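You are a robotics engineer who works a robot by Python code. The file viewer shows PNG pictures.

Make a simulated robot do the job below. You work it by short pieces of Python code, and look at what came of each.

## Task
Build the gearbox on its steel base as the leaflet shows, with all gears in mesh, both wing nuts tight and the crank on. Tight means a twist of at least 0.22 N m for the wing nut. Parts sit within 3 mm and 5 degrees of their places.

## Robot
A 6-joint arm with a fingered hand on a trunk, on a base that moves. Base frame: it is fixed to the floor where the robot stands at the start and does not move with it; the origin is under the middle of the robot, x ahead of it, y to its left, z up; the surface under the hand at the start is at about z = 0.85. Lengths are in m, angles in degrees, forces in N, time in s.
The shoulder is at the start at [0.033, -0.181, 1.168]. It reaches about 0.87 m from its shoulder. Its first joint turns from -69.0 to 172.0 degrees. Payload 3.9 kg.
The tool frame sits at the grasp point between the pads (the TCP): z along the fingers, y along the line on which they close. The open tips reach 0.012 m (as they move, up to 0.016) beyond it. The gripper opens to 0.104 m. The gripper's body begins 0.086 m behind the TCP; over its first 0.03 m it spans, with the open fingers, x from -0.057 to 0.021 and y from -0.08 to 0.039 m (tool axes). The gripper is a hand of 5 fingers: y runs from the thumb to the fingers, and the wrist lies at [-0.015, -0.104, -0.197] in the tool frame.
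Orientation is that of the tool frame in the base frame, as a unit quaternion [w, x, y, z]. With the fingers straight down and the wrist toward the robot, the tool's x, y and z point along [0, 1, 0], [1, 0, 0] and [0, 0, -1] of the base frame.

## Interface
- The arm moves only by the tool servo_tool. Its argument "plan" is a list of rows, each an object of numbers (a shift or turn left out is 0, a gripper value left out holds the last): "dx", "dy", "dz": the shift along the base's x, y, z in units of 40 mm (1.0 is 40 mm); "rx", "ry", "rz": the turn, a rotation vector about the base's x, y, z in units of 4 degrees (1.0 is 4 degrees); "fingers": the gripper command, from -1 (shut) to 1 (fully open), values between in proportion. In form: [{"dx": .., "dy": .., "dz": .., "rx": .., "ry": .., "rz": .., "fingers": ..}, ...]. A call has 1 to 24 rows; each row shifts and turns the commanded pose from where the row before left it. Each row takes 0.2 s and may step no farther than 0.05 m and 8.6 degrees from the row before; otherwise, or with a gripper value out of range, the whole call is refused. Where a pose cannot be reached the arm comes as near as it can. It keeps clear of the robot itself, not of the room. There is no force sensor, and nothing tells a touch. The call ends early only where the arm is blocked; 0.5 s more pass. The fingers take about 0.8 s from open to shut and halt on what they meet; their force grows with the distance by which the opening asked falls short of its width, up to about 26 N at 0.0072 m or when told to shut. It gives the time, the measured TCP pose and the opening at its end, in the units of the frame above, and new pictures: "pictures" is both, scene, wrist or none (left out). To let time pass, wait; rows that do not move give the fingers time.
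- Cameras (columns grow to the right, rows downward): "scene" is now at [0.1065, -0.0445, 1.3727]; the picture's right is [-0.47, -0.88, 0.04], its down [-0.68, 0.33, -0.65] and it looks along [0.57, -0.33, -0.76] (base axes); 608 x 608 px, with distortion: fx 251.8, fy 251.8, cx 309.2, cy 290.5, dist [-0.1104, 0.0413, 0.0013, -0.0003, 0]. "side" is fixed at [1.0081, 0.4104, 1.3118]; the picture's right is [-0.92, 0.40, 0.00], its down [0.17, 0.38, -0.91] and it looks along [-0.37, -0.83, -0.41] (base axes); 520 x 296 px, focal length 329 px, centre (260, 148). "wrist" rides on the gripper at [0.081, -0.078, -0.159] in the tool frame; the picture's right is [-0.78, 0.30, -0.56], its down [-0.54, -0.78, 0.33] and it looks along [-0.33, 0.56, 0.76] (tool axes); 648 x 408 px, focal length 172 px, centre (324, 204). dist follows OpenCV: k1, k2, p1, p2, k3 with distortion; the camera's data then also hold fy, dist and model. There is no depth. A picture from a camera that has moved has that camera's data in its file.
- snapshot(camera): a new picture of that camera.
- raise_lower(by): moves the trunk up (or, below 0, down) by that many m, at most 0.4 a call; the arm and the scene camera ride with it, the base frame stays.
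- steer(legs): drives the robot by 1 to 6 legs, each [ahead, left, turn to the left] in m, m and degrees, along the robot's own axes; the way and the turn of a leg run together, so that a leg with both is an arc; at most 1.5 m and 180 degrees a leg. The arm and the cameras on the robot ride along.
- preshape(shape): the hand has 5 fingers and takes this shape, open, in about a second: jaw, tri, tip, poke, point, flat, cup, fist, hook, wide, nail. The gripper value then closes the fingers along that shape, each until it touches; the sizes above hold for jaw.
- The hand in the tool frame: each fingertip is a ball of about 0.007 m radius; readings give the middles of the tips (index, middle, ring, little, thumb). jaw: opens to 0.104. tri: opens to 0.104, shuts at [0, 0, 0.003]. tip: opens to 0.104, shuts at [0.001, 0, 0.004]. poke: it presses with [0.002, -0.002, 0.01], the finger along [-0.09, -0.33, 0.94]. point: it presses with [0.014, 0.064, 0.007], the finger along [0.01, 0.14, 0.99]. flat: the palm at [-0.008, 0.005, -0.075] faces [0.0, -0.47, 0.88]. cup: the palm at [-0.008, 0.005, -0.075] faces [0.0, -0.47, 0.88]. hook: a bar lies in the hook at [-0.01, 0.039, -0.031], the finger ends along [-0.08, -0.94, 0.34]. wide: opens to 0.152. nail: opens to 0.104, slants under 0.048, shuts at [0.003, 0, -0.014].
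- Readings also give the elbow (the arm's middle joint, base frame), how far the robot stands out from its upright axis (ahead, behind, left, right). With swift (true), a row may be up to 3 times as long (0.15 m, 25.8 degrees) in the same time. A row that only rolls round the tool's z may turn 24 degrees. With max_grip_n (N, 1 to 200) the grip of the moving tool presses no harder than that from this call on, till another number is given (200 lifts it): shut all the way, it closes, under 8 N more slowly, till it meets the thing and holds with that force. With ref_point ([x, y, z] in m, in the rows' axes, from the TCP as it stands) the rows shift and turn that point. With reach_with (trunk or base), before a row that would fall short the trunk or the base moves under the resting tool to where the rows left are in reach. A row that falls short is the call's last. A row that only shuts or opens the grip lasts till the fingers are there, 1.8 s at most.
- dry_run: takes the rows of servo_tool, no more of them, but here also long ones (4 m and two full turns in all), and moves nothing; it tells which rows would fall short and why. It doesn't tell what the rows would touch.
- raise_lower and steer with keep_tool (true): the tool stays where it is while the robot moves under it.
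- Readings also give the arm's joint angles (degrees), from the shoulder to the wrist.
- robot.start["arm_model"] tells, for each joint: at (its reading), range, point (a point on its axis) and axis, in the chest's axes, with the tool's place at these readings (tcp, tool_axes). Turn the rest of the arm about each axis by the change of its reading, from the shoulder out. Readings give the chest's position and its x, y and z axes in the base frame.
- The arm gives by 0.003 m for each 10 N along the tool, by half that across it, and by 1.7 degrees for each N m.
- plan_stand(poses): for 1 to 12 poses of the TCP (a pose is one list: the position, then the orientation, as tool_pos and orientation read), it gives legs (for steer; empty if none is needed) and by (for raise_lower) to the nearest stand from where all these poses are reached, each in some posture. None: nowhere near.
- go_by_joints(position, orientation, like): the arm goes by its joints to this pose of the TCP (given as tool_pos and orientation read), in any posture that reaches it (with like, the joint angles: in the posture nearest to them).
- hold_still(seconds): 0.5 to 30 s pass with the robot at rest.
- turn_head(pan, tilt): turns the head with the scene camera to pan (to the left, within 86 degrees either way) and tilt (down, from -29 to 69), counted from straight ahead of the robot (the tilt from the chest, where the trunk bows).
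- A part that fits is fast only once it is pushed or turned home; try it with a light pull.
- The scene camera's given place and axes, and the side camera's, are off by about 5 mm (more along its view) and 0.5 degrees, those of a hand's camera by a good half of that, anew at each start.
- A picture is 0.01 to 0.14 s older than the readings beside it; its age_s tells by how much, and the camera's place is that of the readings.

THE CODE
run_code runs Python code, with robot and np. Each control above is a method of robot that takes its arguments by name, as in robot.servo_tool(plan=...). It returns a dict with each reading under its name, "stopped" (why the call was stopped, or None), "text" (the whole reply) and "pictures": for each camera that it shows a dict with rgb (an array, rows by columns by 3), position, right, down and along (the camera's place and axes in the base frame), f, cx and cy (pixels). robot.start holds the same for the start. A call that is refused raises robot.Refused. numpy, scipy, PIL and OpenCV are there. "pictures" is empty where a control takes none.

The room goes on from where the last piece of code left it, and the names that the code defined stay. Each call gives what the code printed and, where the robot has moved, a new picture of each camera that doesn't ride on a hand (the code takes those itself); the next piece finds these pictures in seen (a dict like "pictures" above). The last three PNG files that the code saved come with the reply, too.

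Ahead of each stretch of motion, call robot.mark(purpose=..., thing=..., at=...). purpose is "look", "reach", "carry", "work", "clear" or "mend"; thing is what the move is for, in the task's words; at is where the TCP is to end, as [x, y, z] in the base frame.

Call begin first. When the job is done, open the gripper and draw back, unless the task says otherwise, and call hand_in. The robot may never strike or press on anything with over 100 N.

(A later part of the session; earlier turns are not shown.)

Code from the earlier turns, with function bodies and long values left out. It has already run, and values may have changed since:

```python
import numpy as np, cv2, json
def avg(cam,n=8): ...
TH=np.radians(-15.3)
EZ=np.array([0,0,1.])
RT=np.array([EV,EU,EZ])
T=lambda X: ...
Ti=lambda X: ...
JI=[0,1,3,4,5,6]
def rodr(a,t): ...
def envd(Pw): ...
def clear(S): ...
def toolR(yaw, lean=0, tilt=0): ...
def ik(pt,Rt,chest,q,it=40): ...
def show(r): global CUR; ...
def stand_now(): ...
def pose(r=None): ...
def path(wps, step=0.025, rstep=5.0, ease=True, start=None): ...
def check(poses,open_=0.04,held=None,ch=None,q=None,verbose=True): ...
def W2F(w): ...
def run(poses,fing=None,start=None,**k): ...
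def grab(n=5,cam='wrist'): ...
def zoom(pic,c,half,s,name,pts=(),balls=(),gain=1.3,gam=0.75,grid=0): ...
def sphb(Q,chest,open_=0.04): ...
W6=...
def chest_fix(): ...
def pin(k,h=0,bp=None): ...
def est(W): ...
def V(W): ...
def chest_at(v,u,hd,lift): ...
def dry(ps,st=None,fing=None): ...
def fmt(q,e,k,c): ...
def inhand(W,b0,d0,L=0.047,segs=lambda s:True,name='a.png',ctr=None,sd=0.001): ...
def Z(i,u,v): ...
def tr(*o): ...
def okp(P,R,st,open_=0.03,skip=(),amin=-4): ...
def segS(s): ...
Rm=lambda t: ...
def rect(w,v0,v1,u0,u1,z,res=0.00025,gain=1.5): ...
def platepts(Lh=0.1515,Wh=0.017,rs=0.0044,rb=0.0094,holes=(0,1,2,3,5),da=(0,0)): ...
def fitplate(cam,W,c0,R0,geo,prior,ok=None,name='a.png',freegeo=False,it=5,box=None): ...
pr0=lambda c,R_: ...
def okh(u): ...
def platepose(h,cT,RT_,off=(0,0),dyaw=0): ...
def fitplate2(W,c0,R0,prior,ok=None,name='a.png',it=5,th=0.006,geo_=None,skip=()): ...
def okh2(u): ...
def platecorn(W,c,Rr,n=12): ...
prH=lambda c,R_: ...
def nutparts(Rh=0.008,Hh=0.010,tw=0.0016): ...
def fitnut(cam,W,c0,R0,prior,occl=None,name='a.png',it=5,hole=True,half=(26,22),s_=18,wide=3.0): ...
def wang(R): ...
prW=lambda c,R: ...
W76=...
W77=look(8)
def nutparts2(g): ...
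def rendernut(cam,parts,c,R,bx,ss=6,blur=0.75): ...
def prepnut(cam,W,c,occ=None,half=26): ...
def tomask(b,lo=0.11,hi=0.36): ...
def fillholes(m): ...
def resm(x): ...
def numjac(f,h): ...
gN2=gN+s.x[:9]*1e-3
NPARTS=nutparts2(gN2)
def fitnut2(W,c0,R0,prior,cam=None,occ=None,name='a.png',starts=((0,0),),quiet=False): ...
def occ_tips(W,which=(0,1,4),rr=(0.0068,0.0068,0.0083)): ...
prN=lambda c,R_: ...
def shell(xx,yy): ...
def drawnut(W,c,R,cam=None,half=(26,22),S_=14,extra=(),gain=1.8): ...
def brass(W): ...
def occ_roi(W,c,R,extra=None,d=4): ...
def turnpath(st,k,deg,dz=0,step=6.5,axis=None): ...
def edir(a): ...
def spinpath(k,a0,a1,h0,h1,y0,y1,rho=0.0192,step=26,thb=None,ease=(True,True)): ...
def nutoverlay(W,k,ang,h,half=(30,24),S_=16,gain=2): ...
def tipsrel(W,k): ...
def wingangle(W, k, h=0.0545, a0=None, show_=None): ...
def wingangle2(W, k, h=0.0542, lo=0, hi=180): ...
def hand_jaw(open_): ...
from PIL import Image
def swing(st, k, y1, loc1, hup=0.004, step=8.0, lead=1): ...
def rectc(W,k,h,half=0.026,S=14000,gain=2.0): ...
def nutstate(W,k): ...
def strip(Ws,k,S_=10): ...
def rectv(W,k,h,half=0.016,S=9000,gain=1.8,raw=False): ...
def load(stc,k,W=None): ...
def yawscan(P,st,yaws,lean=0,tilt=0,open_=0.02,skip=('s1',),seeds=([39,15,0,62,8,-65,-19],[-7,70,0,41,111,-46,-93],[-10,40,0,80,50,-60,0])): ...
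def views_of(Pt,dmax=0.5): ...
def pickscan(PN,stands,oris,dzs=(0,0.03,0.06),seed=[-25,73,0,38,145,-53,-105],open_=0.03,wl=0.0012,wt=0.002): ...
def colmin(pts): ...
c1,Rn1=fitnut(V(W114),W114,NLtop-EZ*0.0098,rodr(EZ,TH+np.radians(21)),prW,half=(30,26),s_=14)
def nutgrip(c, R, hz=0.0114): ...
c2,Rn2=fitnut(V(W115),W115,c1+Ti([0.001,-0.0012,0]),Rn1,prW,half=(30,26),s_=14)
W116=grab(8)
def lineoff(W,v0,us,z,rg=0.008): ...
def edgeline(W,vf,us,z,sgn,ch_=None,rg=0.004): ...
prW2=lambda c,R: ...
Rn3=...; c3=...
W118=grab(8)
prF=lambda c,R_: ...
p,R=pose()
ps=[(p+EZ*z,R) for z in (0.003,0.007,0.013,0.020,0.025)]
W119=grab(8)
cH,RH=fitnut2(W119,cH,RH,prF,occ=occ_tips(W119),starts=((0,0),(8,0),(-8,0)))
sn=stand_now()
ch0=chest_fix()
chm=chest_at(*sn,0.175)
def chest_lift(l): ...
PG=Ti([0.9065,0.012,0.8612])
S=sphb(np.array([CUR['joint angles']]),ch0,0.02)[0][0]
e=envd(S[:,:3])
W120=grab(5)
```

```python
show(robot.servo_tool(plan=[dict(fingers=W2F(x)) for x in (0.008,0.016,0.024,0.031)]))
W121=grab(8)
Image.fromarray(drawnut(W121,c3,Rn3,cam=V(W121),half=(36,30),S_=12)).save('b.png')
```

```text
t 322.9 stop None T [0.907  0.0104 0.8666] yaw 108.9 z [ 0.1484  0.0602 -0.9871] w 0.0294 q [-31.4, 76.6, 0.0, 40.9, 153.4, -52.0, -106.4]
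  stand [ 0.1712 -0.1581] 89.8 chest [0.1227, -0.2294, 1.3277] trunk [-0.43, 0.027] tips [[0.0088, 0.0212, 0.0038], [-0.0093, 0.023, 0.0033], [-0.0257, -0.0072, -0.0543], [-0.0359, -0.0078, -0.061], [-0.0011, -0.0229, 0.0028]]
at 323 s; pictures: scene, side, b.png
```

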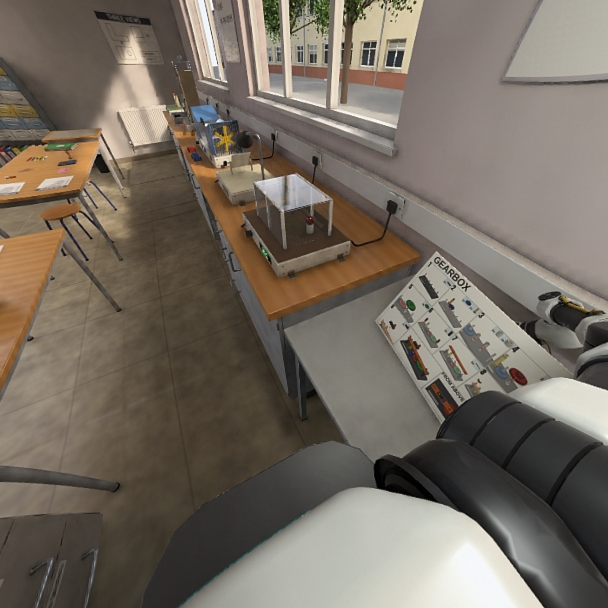

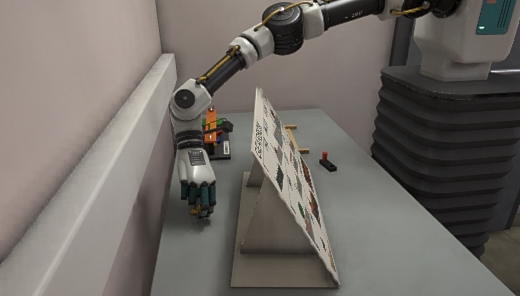

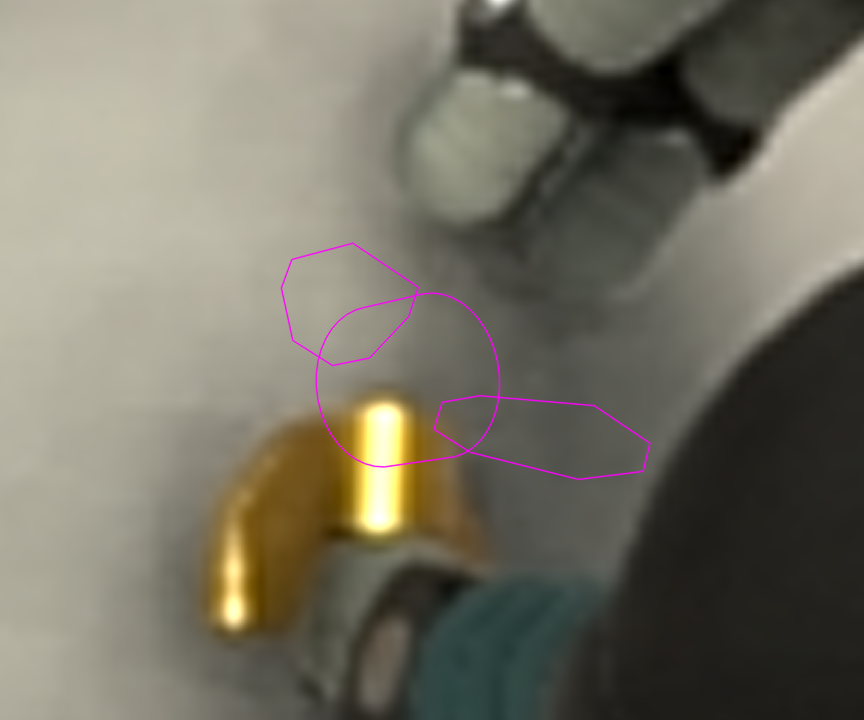

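```python
print(gN2, NPARTS[0].min(0),NPARTS[0].max(0))
W=W121;p,R=est(W)
im=zoom(W,(303,250),(26,22),22,None,gain=2,gam=0.9);Image.fromarray(im).save('a.png')
S_=avg('side',10);Image.fromarray(zoom(S_,(200,210),(20,16),24,None,gain=2.2,gam=0.9)).save('b.png')
print(T(p+R@np.array(W['tips'])[4]))
```

```text
[0.0079 0.0092 0.0015 0.0203 0.0186 0.012  0.0095 0.0122 0.0015] [-0.0079 -0.0079  0.    ] [0.0079 0.0079 0.0092]
[ 0.9162 -0.0106  0.8636]
at 323 s; pictures: a.png, b.png
```

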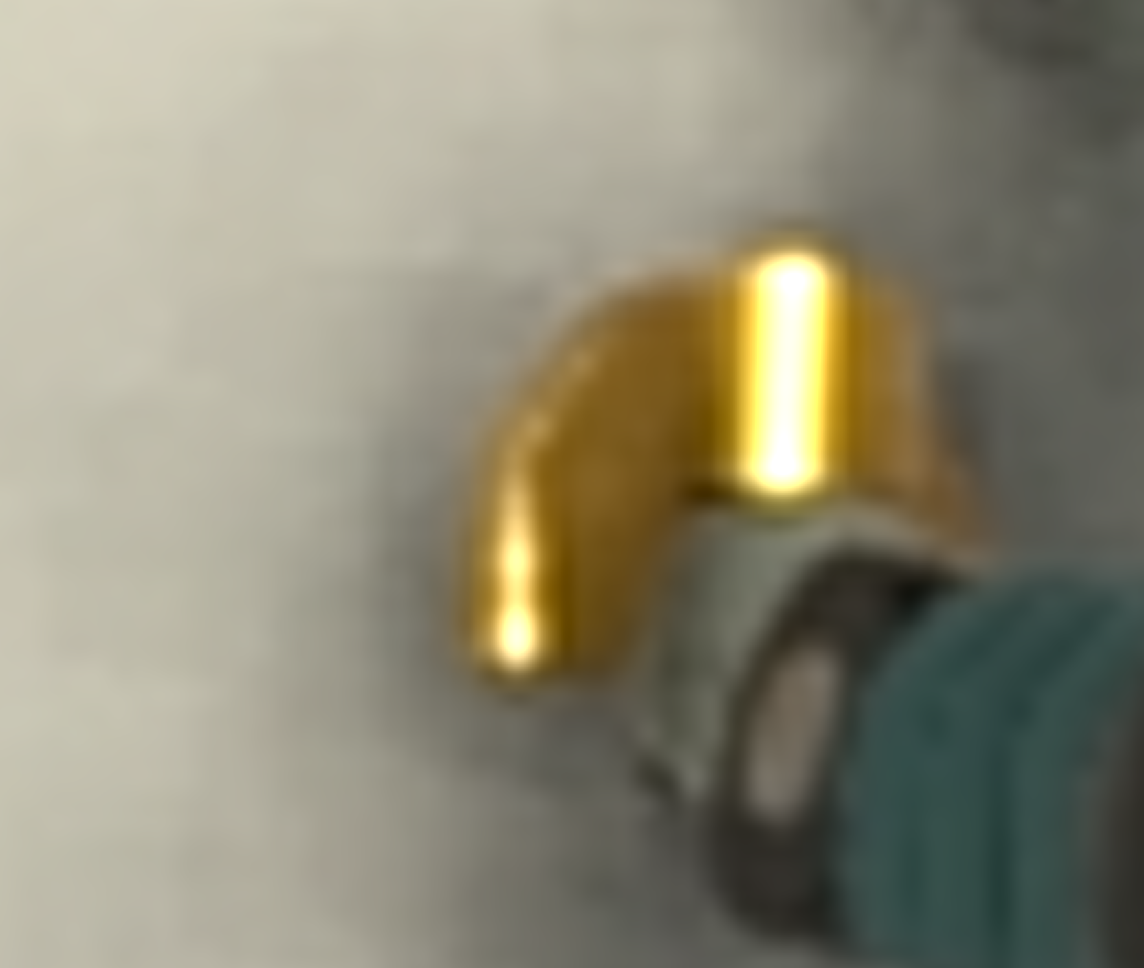

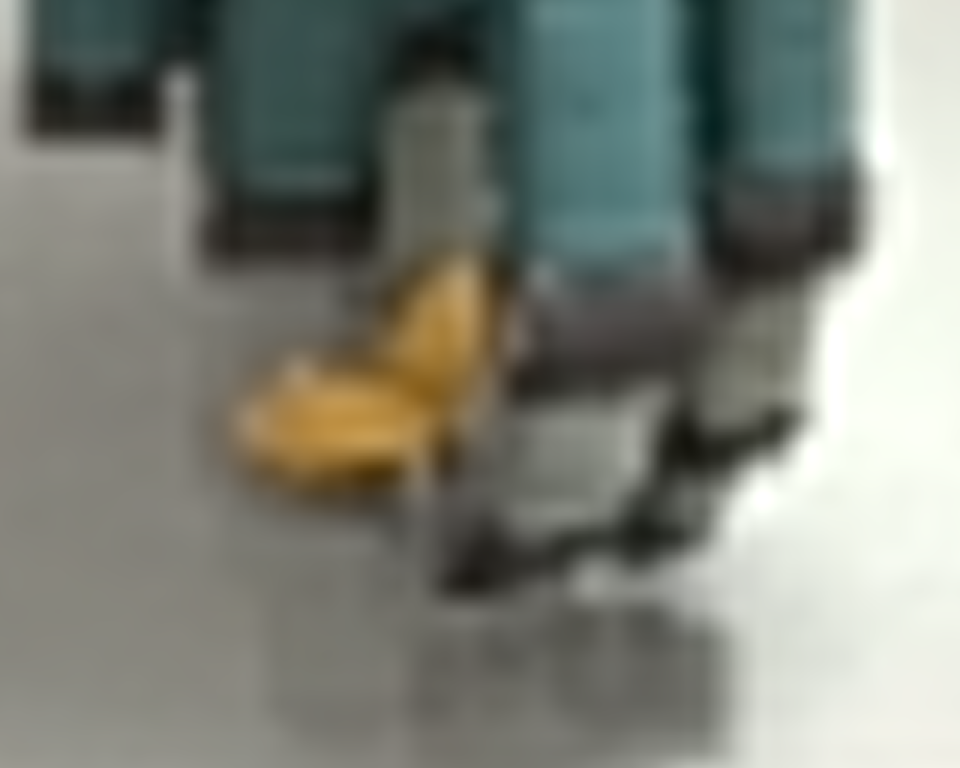

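```python
def lying(v,u,psi,roll,pitch=0):
    # axis (bottom->top) horizontal along edir(psi); wing +x rolled up by roll; pitch: top end up
    a=edir(psi);x=np.cross(EZ,a)*-1;R=np.array([x,np.cross(a,x),a]).T
    R=rodr(np.cross(a,EZ),np.radians(pitch))@R@rodr([0,0,1],np.radians(roll))
    return Ti([v,u,0.8497+0.0079*np.cos(np.radians(pitch))]),R
W=W121;w=V(W);best=[]
prL=lambda c,R_:np.r_[(np.concatenate(NPARTS)@R_.T+c)[:,2].min()-0.8497]/0.0003
for roll in (-20,0,20):
  for pitch in (0,20):
    c0,R0=lying(0.9105,0.0075,-71,roll,pitch)
    c,Rl_=fitnut2(W,c0,R0,prL,cam=w,occ=occ_tips(W,(4,),(0.0085,)),name=None,quiet=True)
    bx,b,wt=prepnut(w,W,Ti([0.91,-0.002,0.858]),occ_tips(W,(4,),(0.0085,)));m=fillholes(tomask(b));cost=(((rendernut(w,NPARTS,c,Rl_,bx)-m)*wt)**2).sum()
    ax=RT@Rl_[:,2];wx=RT@Rl_[:,0]
    print(roll,pitch,'cost %.1f'%cost,T(c),'axis yaw %.0f pitch %.0f'%(np.degrees(np.arctan2(ax[1],ax[0])),np.degrees(np.arcsin(ax[2]))),'wing',wx.round(2));best.append((cost,c,Rl_))
_,cL,RL=min(best,key=lambda b:b[0])
z1=drawnut(W,cL,RL,cam=w,half=(26,22),S_=14);z2=drawnut(S_,cL,RL,cam=S_,half=(13,11),S_=28)
Image.fromarray(np.hstack([z1,z2])).save('a.png')
p,R=est(W);print('in tool',R.T@(cL-p)*1000)
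```

```text
-20 0 cost 7.4 [0.904  0.0012 0.8578] axis yaw -44 pitch 2 wing [-0.67 -0.68  0.29]
-20 20 cost 7.5 [0.904  0.0015 0.8577] axis yaw -44 pitch 1 wing [-0.67 -0.69  0.3 ]
0 0 cost 7.4 [0.904  0.0011 0.8578] axis yaw -44 pitch 3 wing [-0.67 -0.68  0.29]
0 20 cost 7.4 [0.904  0.0011 0.8579] axis yaw -44 pitch 2 wing [-0.67 -0.68  0.29]
20 0 cost 7.4 [0.904  0.001  0.8579] axis yaw -44 pitch 3 wing [-0.68 -0.67  0.29]
20 20 cost 7.4 [0.904  0.001  0.8579] axis yaw -44 pitch 4 wing [-0.68 -0.67  0.29]
in tool [ 7.4033 -8.0082  7.3737]
at 323 s; pictures: a.png
```

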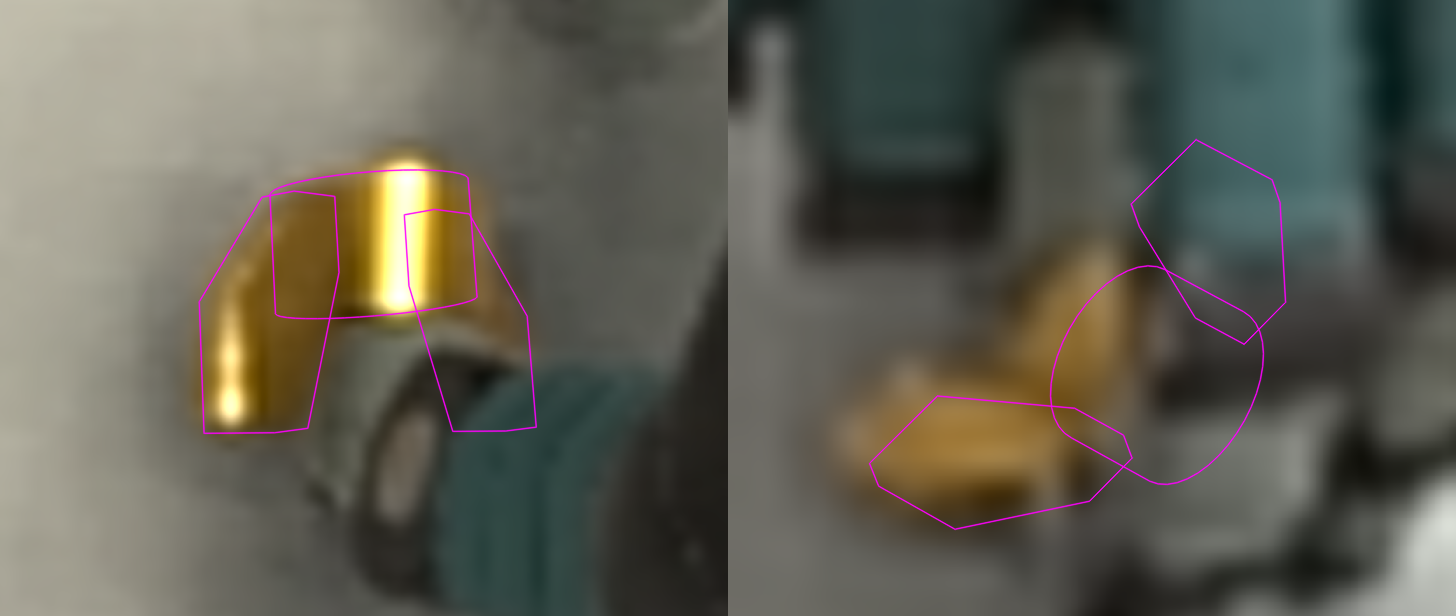

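```python
p,R=pose();fd=edir(134)
ps=[(p+fd*f*1e-3+EZ*z*1e-3,R) for f,z in ((2,0.4),(4.5,2.2),(7,3.9),(9.5,5.1),(12,5.9),(14.5,6.5),(17,7),(19.5,7.5))]
Qc,e,c=check(ps,0.03)
robot.mark(purpose='mend',thing='left wing nut',at=list(map(float,ps[-1][0])))
if c>0.015 and dry(ps):
    run(ps)
    W122=grab(8)
    Image.fromarray(np.hstack([zoom(W,(305,243),(32,28),10,None,gain=2,gam=0.9) for W in (W121,W122)])).save('a.png')
    S_=avg('side',10);Image.fromarray(zoom(S_,(200,210),(20,16),20,None,gain=2.2,gam=0.9)).save('b.png')
```

```text
rows 8 ikerr 0.0081 jm 0 maxdq 2 alpha 77..82 elb min 42 |j6| min 47 {'leaf': 0.033, 'duct': 0.032, 'wall': 0.078} end [ -42.   82.    0.   47.  164.  -47. -108.]
dry: every row is in reach
t 325.6 stop None T [0.8945 0.0261 0.8743] yaw 109.2 z [ 0.1475  0.0563 -0.9875] w 0.0295 q [-42.5, 82.2, 0.0, 47.7, 166.3, -46.2, -108.7]
  stand [ 0.1712 -0.1581] 89.8 chest [0.1227, -0.2293, 1.3277] trunk [-0.43, 0.027] tips [[0.0088, 0.0212, 0.0038], [-0.0093, 0.023, 0.0033], [-0.0257, -0.0072, -0.0543], [-0.0359, -0.0078, -0.061], [-0.0011, -0.0229, 0.0028]]
  err mm [1.1 1.6 0.2] deg [-0.28  0.03  0.33]
at 326 s; pictures: scene, side, a.png, b.png
```

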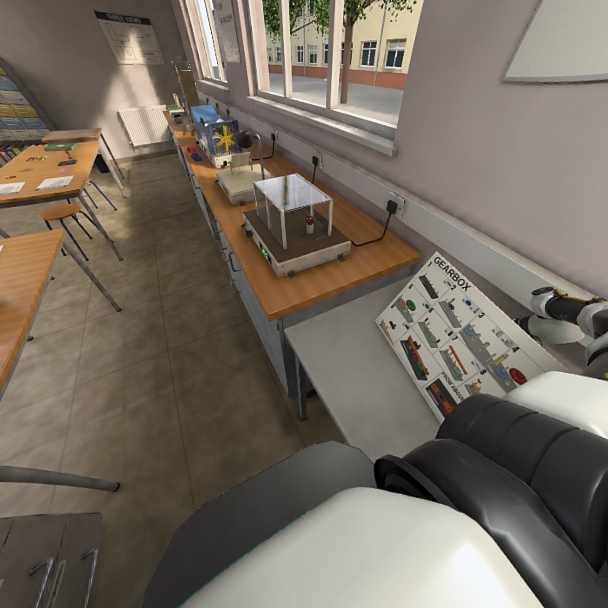

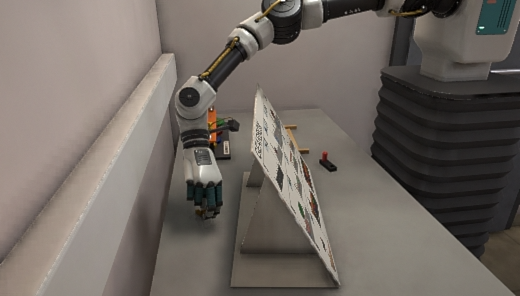

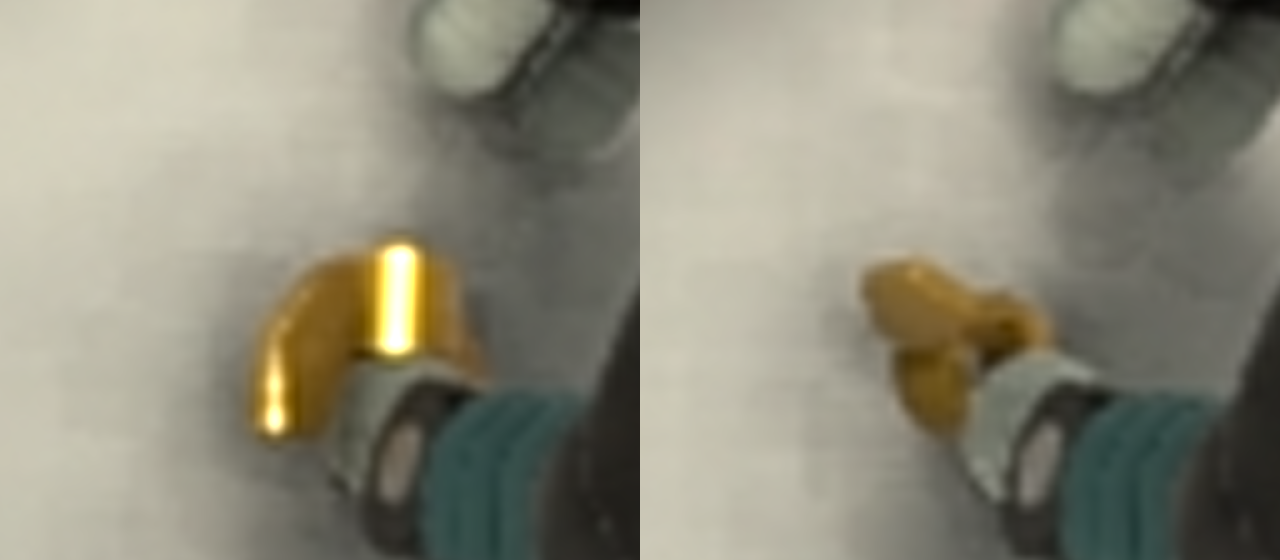

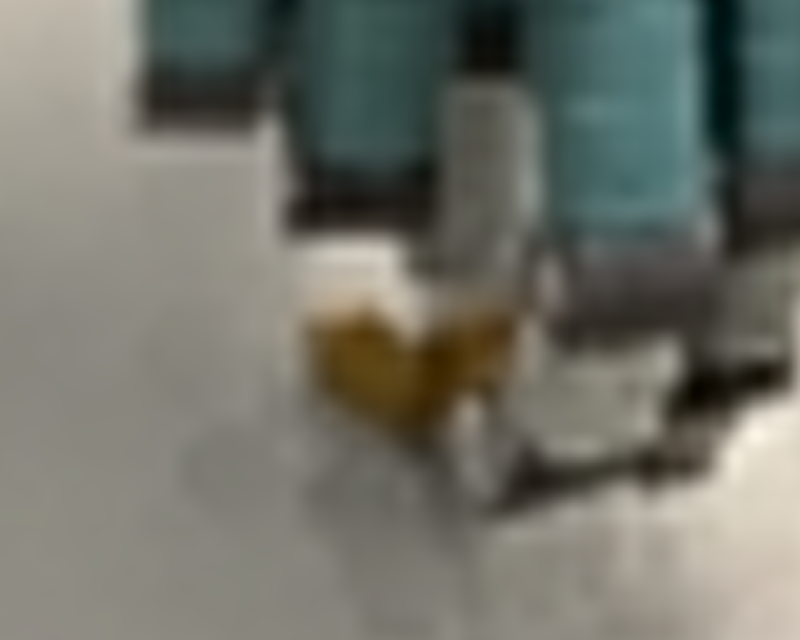

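```python
W=W122;w=V(W)
prW3=lambda c,R:np.r_[R[:2,2]/0.004,(c[2]-0.8496)/0.0002]
c4,Rn4=fitnut2(W,Ti([0.8985,0.0075,0.8496]),rodr(EZ,TH+np.radians(33)),prW3,cam=w,occ=occ_tips(W,(4,),(0.0085,)),quiet=True)
print(T(c4),wang(Rn4))
p,R=est(W);print('thumb',(T(p+R@np.array(W['tips'])[4])-T(c4))*1000)
ch=chest_fix()
for o_ in [(108,-5,-3),(112,-5,-3),(116,-5,-3),(112,-4,-2.5),(116,-4,-2.5),(120,-5,-3),(112,-2.5,-2)]:
    s=[];q=np.array([-20,72,0,36,141,-56,-105.])
    for dz in (0,0.012,0.025):
        q,e=ik(c4+EZ*(0.012+dz),toolR(*o_),ch,q);c=clear(sphb(q[None],ch,0.03)[0]);s.append('%s%s L%.0f D%.0f'%(q[JI].round().astype(int).tolist(),' E%.3f'%e if e>0.0005 else '',c['leaf'][0]*1000,c['duct'][0]*1000))
    print('  ',o_,' | '.join(s))
```

```text
[0.9007 0.0114 0.8495] 19.704221322143297
thumb [ 2.342  -6.6563 21.682 ]
   (108, -5, -3) [-19, 72, 33, 143, -61, -103] L17 D22 | [-26, 75, 37, 150, -59, -103] L31 D22 | [-33, 79, 39, 158, -58, -105] L47 D22
   (112, -5, -3) [-5, 69, 24, 130, -69, -107] L10 D14 | [-16, 73, 31, 140, -66, -105] L24 D14 | [-24, 76, 35, 148, -63, -105] L40 D14
   (116, -5, -3) [16, 66, 8, 111, -79, -114] E0.019 L3 D17 | [3, 69, 18, 122, -76, -110] E0.001 L16 D7 | [-13, 73, 29, 137, -70, -107] L32 D7
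   (112, -4, -2.5) [3, 68, 18, 122, -73, -107] E0.001 L7 D12 | [-12, 72, 29, 136, -68, -104] L23 D12 | [-21, 75, 34, 144, -65, -104] L38 D12
   (116, -4, -2.5) [18, 66, 7, 108, -80, -113] E0.025 L2 D18 | [-2, 70, 23, 126, -74, -107] E0.008 L15 D9 | [-8, 72, 27, 132, -73, -106] L30 D4
   (120, -5, -3) [-1, 68, 24, 125, -78, -110] E0.036 L-2 D19 | [1, 69, 22, 123, -79, -110] E0.026 L10 D11 | [-1, 71, 22, 125, -78, -110] E0.008 L24 D4
   (112, -2.5, -2) [6, 67, 16, 118, -75, -105] E0.014 L3 D14 | [10, 68, 14, 115, -76, -106] L16 D8 | [23, 69, 5, 104, -80, -110] L28 D7
at 326 s; pictures: a.png
```

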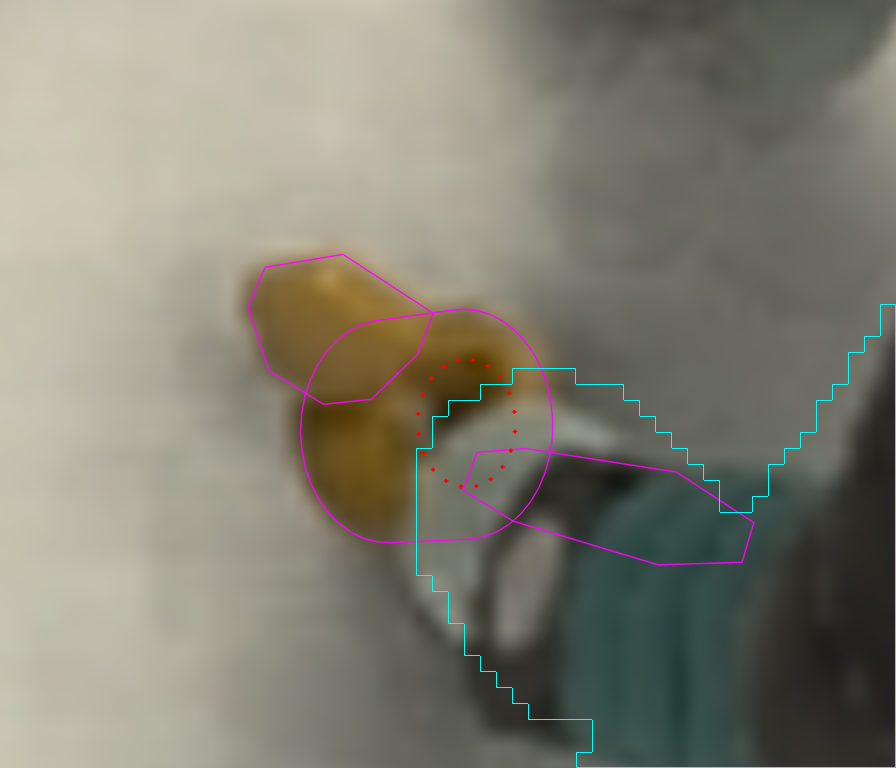

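```python
RG=toolR(106,-3,-2.5);PG=nutgrip(c4,RG,0.0114)
p,R=pose()
ps=path([(PG+EZ*0.0125,toolR(107,-5,-2)),(PG+EZ*0.0045,RG)],step=[0.008,0.005],rstep=2)
Qc,e,c=check(ps,0.03)
robot.mark(purpose='mend',thing='left wing nut',at=list(map(float,PG)))
if c>0.012 and dry(ps):
    run(ps)
    W123=grab(8)
    c5,Rn5=fitnut(V(W123),W123,c4,Rn4,prW2,half=(30,26),s_=14,occl=lambda q:shell(np.array([q[0]]),np.array([q[1]]))[0])
    p,R=est(W123);print(T(c5),wang(Rn5),'nut in tool',(R.T@(c5-p)*1000).round(1))
    W=W123
    a,ea=edgeline(W,lambda u:0.9915,np.arange(-0.045,-0.015,0.001),0.85,1,[1,-1.05,0])
    b,eb=edgeline(W,lambda u:0.8156+0.133*u,np.arange(-0.07,0.03,0.002),0.853,-1,rg=0.003)
    print(a.round(5),b.round(5),'sep %.2f'%((a[0]-0.01*a[1]-b[0]+0.01*b[1])*1000))
```

```text
rows 6 ikerr 0.0000 jm 1 maxdq 6 alpha 73..81 elb min 33 |j6| min 49 {'leaf': 0.02, 'duct': 0.019, 'wall': 0.065} end [-19.  73.   0.  33. 142. -61. -99.]
dry: every row is in reach
t 327.2 stop None T [0.901  0.0098 0.867 ] yaw 106.1 z [ 0.0393  0.0671 -0.997 ] w 0.0295 q [-20.4, 72.9, 0.0, 33.6, 143.9, -60.7, -100.3]
  stand [ 0.1712 -0.1581] 89.8 chest [0.1228, -0.2294, 1.3277] trunk [-0.43, 0.027] tips [[0.0088, 0.0212, 0.0038], [-0.0093, 0.023, 0.0033], [-0.0257, -0.0072, -0.0543], [-0.0359, -0.0078, -0.061], [-0.0011, -0.0229, 0.0028]]
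  err mm [ 0.2 -0.6  1.6] deg [ 0.62 -0.06 -0.07]
nut cost 19 n 74 sd [0.17 0.14 0.21] [0.1 0.1 0.3]
[0.8995 0.012  0.8494] 19.89520865711023 nut in tool [ 2.   1.  17.5]
[0.9901 0.0038] [0.8131 0.1631] sep 178.64
at 327 s; pictures: scene, side, a.png
```

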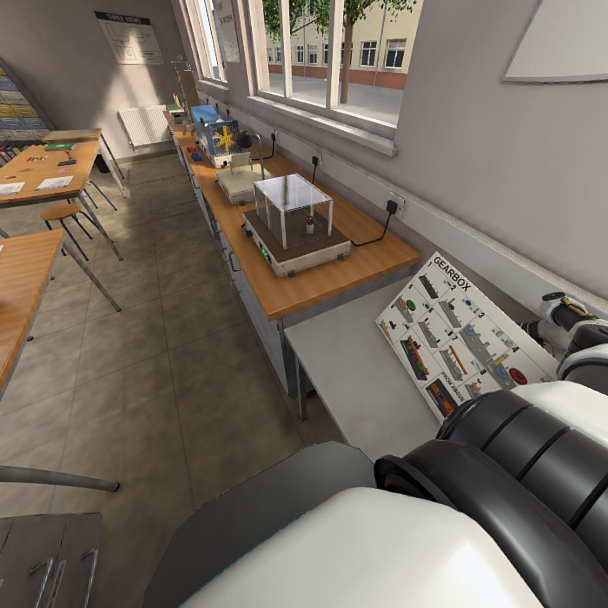

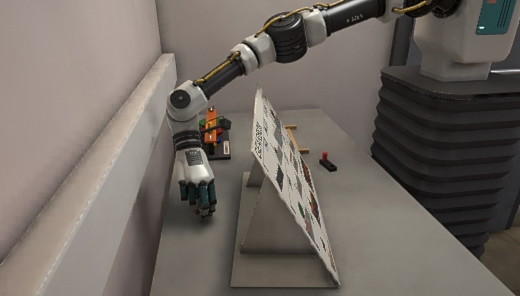

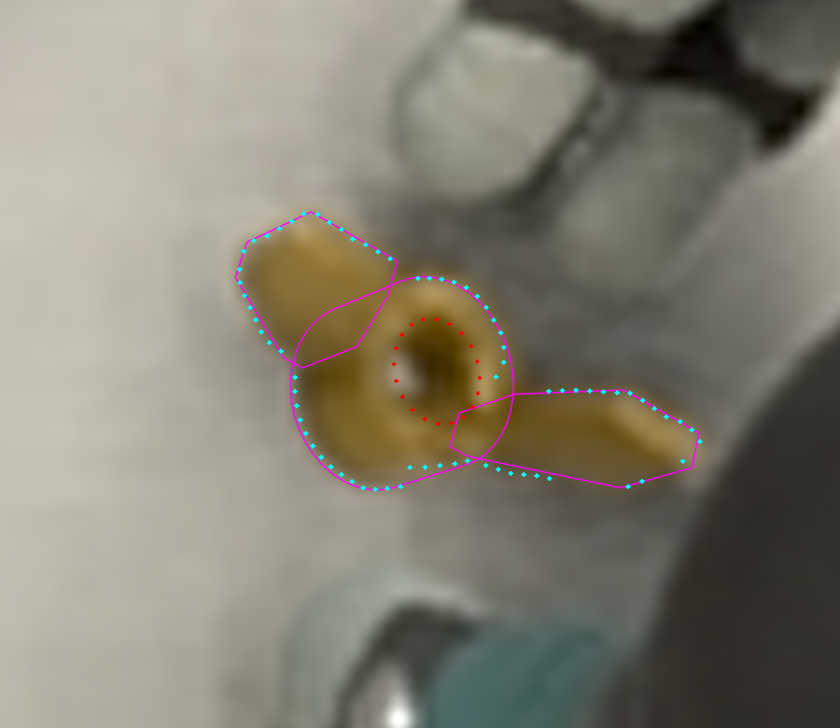

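```python
p,R=est(W123)
c5b=c5+Ti([0.0003,0.0005,-0.0007])
PG=nutgrip(c5b,R,0.0117);print(T(PG-p)*1000)
ps=path([(PG,R)],step=0.003,rstep=2)
Qc,e,c=check(ps,0.03)
run(ps)
W124=grab(8)
def sepof(W):
    a,ea=edgeline(W,lambda u:0.9915,np.arange(-0.05,-0.015,0.0005),0.85,1,[1,-1.05,0])
    b,eb=edgeline(W,lambda u:0.8156+0.133*u,np.arange(-0.07,0.03,0.002),0.853,-1,rg=0.003)
    print(a.round(5),b.round(5),'sep %.2f'%((a[0]-0.0125*a[1]-b[0]+0.0125*b[1])*1000))
sepof(W124);sepof(W123);sepof(W116);sepof(W6)
c6,Rn6=fitnut(V(W124),W124,c5,Rn5,prW2,name=None,occl=lambda q:shell(np.array([q[0]]),np.array([q[1]]))[0])
p,R=est(W124);print(T(c6),wang(Rn6),'nut in tool',(R.T@(c6-p)*1000).round(1))
Image.fromarray(np.hstack([zoom(W,(312,232),(32,28),8,None,gain=2,gam=0.9) for W in (W76,W124,W77)])).save('a.png')
```

```text
[-1.1014  1.0337 -6.5248]
rows 4 ikerr 0.0000 jm 21 maxdq 1 alpha 71..72 elb min 31 |j6| min 61 {'leaf': 0.014, 'duct': 0.02, 'wall': 0.066} end [ -16.   71.    0.   31.  140.  -62. -100.]
t 328.2 stop None T [0.901  0.0132 0.8639] yaw 106.2 z [ 0.0428  0.0619 -0.9972] w 0.0305 q [-17.1, 71.8, 0.0, 32.3, 140.1, -61.4, -99.8]
  stand [ 0.1711 -0.1582] 89.8 chest [0.1202, -0.2295, 1.3277] trunk [-0.43, 0.027] tips [[0.0088, 0.0212, 0.0038], [-0.0093, 0.023, 0.0033], [-0.0257, -0.0072, -0.0543], [-0.0359, -0.0078, -0.061], [-0.001, -0.0241, 0.0023]]
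  err mm [1.2 1.7 3.5] deg [-0.3  -0.25  0.08]
[ 0.9917 -0.0023] [0.8127 0.1625] sep 181.02
[0.99   0.0003] [0.8131 0.1631] sep 179.01
[ 0.9906 -0.0261] [0.8124 0.1624] sep 180.59
[ 0.9923 -0.0125] [0.8134 0.1605] sep 181.13
nut cost 25 n 74 sd [0.19 0.14 0.21] [0.1 0.1 0.3]
[0.8996 0.0137 0.8494] 19.610505967631948 nut in tool [ 1.7  0.1 14.5]
at 328 s; pictures: scene, side, a.png
```

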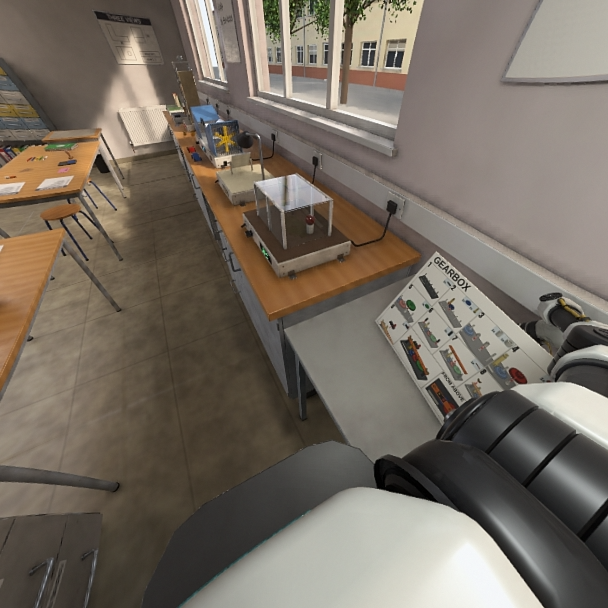

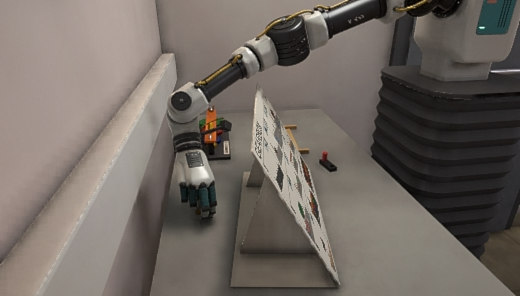

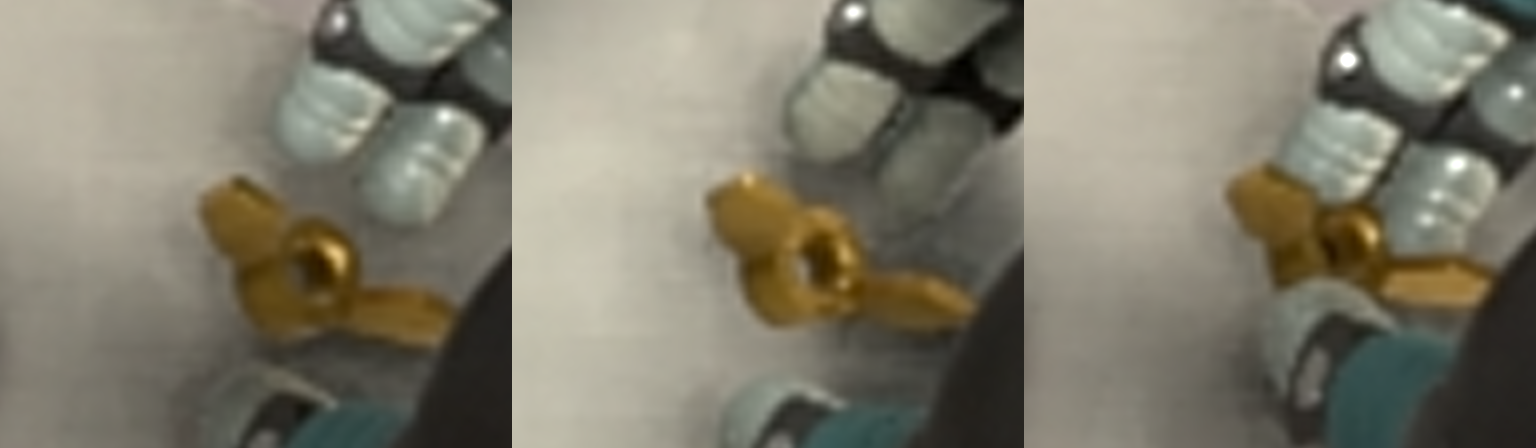

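```python
prU=lambda c,R:np.r_[R[:2,2]/0.002,(c[2]-0.85)/0.01]
oc=lambda q:shell(np.array([q[0]]),np.array([q[1]]))[0]
for n,c0,a0 in (('W75',Ti([0.949,-0.632,0.85]),83),('W76',Ti([0.949,-0.632,0.85]),83),('W114',c1,21.4),('W115',c2,21.4),('W116',c3,21.4),('W117',c3,21.4),('W123',c5,20),('W124',c6,20)):
    W=globals()[n]
    try:
        c,Rn=fitnut(V(W),W,c0,rodr(EZ,TH+np.radians(a0)),prW,name=None,occl=oc)
        c,Rn=fitnut(V(W),W,c,Rn,prU,name=None,occl=oc,wide=1.6)
        c2_,R2_=fitnut2(W,c,Rn,prU,cam=V(W),occ=lambda xx,yy:shell(xx,yy)*1.0,name=None,quiet=True)
        p,R=est(W);print(n,'TCP z %.4f'%p[2],T(c),'tool',(R.T@(c-p)*1000).round(1),'| mask fit',T(c2_),(R.T@(c2_-p)*1000).round(1))
    except Exception as e:print(n,e)
S_=avg('side',10);Image.fromarray(zoom(S_,(225,140),(80,90),5,None,gain=1.6,gam=0.9)).save('b.png')
Image.fromarray(np.clip(W124['f32']*1.5,0,255).astype(np.uint8)).resize((1296,816),Image.BICUBIC).save('a.png')
```

```text
nut cost 19 n 64 sd [0.37 0.54 0.99] [0.1 0.1 0.5]
nut cost 18 n 64 sd [0.66 0.97 1.82] [0.1 0.1 0.5]
W75 TCP z 0.8947 [ 0.9495 -0.6315  0.8479] tool [ 2.1 31.7 46.8] | mask fit [ 0.9595 -0.6395  0.8275] [-4.7 42.5 67.2]
nut cost 17 n 75 sd [0.25 0.5  0.8 ] [0.1 0.1 0.3]
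nut cost 11 n 73 sd [0.33 0.67 1.08] [0.1 0.1 0.3]
W76 TCP z 0.8625 [ 0.9481 -0.6311  0.8495] tool [ 0.  -1.3 13. ] | mask fit [ 0.948  -0.6311  0.8508] [ 0.1 -1.4 11.7]
nut cost 17 n 86 sd [0.37 0.16 0.75] [0.1 0.1 0.2]
nut cost 17 n 85 sd [0.5  0.22 1.05] [0.1 0.1 0.2]
W114 TCP z 0.9087 [0.9068 0.0128 0.8496] tool [ 35.8 -45.2  55.1] | mask fit [0.9077 0.0136 0.8492] [ 34.7 -44.9  55.7]
nut cost 24 n 71 sd [0.64 0.6  1.09] [0.1 0.1 0.4]
nut cost 23 n 72 sd [0.72 0.69 1.24] [0.1 0.1 0.4]
W115 TCP z 0.8742 [0.9091 0.0133 0.8475] tool [ 1.1 -0.2 26.9] | mask fit [0.9077 0.0107 0.8527] [ 2.6 -1.9 21.4]
nut cost 17 n 77 sd [0.47 0.43 0.72] [0.1 0.1 0.3]
nut cost 17 n 77 sd [0.64 0.58 1.  ] [0.1 0.1 0.3]
W116 TCP z 0.8635 [0.9074 0.0116 0.8497] tool [ 2.5  0.3 13.5] | mask fit [0.9036 0.0053 0.8606] [ 6.4 -4.3  1.8]
nut cost 35 n 41 sd [0.66 0.64 1.01] [0.1 0.1 0.6]
nut cost 31 n 40 sd [1.26 1.23 1.98] [0.1 0.1 0.7]
W117 TCP z 0.8633 [0.9067 0.0119 0.8533] tool [2.8 0.  9.6] | mask fit [0.9023 0.0107 0.8594] [6.3 0.4 3. ]
nut cost 19 n 74 sd [0.49 0.52 0.93] [0.1 0.1 0.3]
nut cost 19 n 75 sd [0.54 0.58 1.04] [0.1 0.1 0.4]
W123 TCP z 0.8669 [0.8999 0.0129 0.8482] tool [ 1.4  1.6 18.8] | mask fit [0.8991 0.0114 0.8522] [ 2.4  0.6 14.7]
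nut cost 25 n 74 sd [0.55 0.57 1.02] [0.1 0.1 0.4]
nut cost 25 n 74 sd [0.62 0.63 1.15] [0.1 0.1 0.4]
W124 TCP z 0.8640 [0.9002 0.0148 0.8478] tool [ 1.   1.  16.2] | mask fit [0.8983 0.0109 0.8554] [ 3.4 -1.9  8.3]
at 328 s; pictures: b.png, a.png
```

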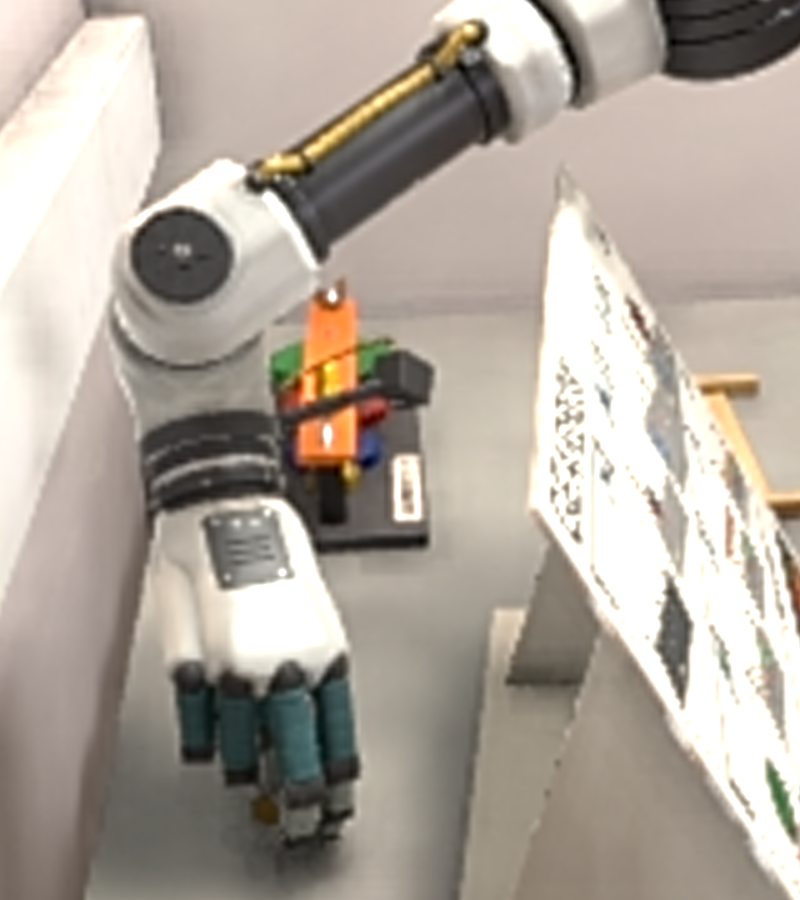

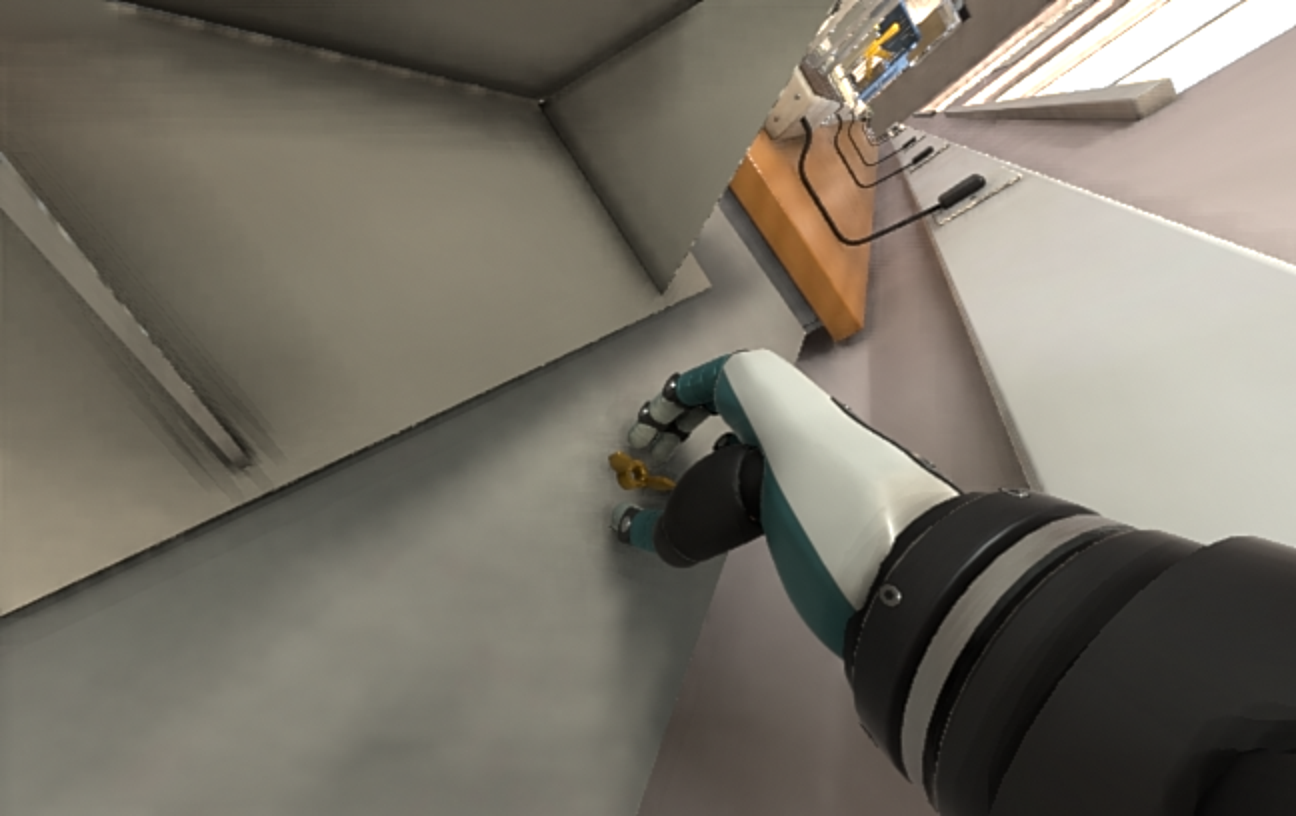

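```python
show(robot.servo_tool(plan=[dict(fingers=-1.0)],max_grip_n=9))
W125=grab(8)
Image.fromarray(np.hstack([zoom(W,(312,232),(32,28),8,None,gain=2,gam=0.9) for W in (W77,W125,W118)])).save('a.png')
```

```text
t 330.1 stop None T [0.9016 0.0132 0.8636] yaw 106.2 z [ 0.0434  0.06   -0.9973] w 0.0049 q [-16.8, 71.7, 0.0, 32.2, 139.8, -61.4, -99.8]
  stand [ 0.1712 -0.1581] 89.8 chest [0.1205, -0.2298, 1.3276] trunk [-0.43, 0.027] tips [[0.0101, 0.0068, 0.0043], [-0.0087, 0.0068, 0.0038], [-0.0258, -0.0069, -0.0603], [-0.036, -0.0074, -0.0663], [-0.0013, -0.0149, 0.0026]]
at 330 s; pictures: scene, side, a.png
```

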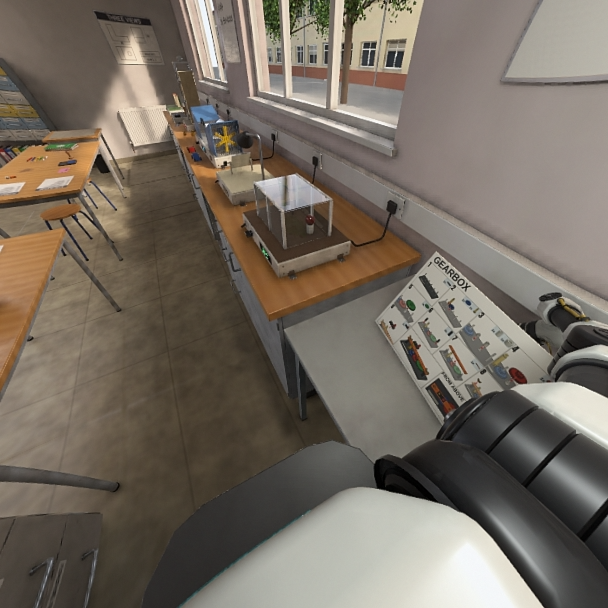

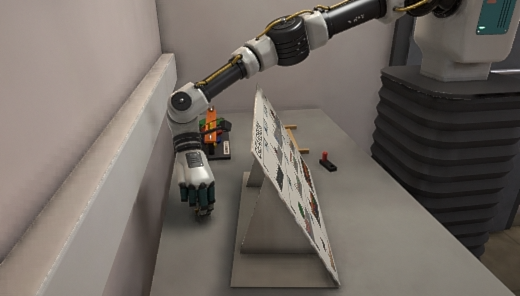

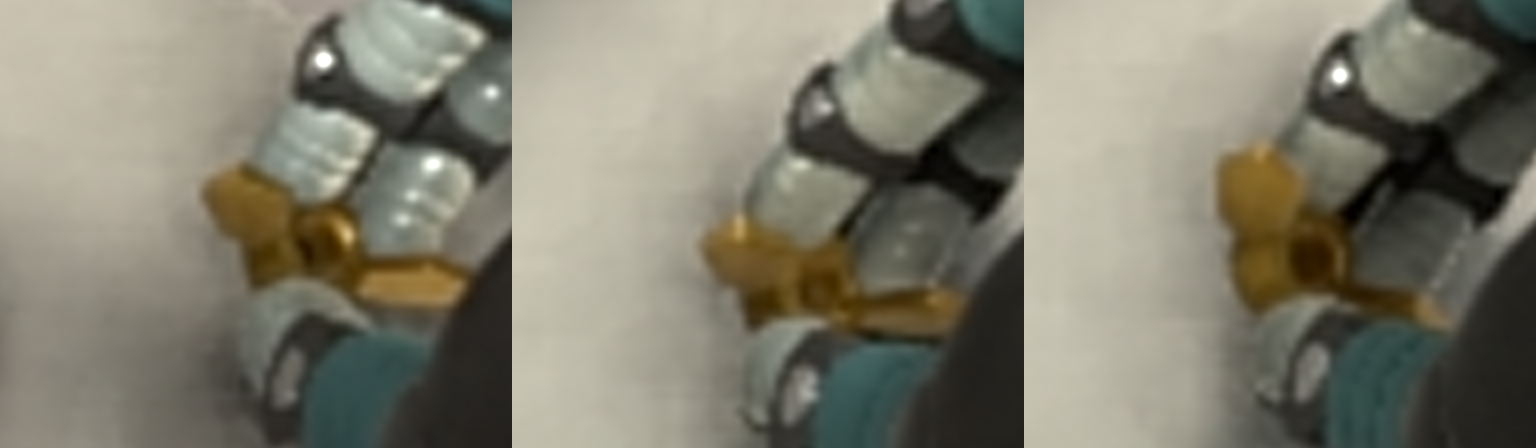

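```python
p,R=pose();R2=R@rodr([1,0,0],np.radians(2.0))
ps=[(p-EZ*z,Rr) for z,Rr in ((0.0015,R@rodr([1,0,0],np.radians(0.8))),(0.003,R@rodr([1,0,0],np.radians(1.6))),(0.004,R2))]
check(ps,0.02)
run(ps,max_grip_n=9)
W126=grab(8)
p,R=pose();print('ball heights',(((p+np.array(W126['tips'])[[0,1,4]]@R.T)[:,2]-0.8496)*1000).round(1))
Image.fromarray(np.hstack([zoom(W,(312,232),(32,28),8,None,gain=2,gam=0.9) for W in (W77,W125,W126)])).save('a.png')
```

```text
rows 3 ikerr 0.0000 jm 26 maxdq 2 alpha 72..72 elb min 33 |j6| min 60 {'leaf': 0.016, 'duct': 0.02, 'wall': 0.066} end [-17.  72.   0.  34. 137. -60. -97.]
t 331.0 stop None T [0.9008 0.0121 0.8621] yaw 105.9 z [ 0.0531  0.0252 -0.9983] w 0.0059 q [-18.6, 72.4, 0.0, 35.0, 138.3, -59.1, -96.9]
  stand [ 0.1711 -0.1582] 89.8 chest [0.1185, -0.2292, 1.329] trunk [-0.43, 0.027] tips [[0.0078, 0.007, 0.0038], [-0.0087, 0.0068, 0.0038], [-0.0244, -0.0052, -0.0655], [-0.0373, -0.0057, -0.0706], [-0.0013, -0.0149, 0.0026]]
  err mm [-0.8 -1.   2.5] deg [-0.06  0.   -0.17]
ball heights [8.3 9.3 9.8]
at 331 s; pictures: scene, side, a.png
```

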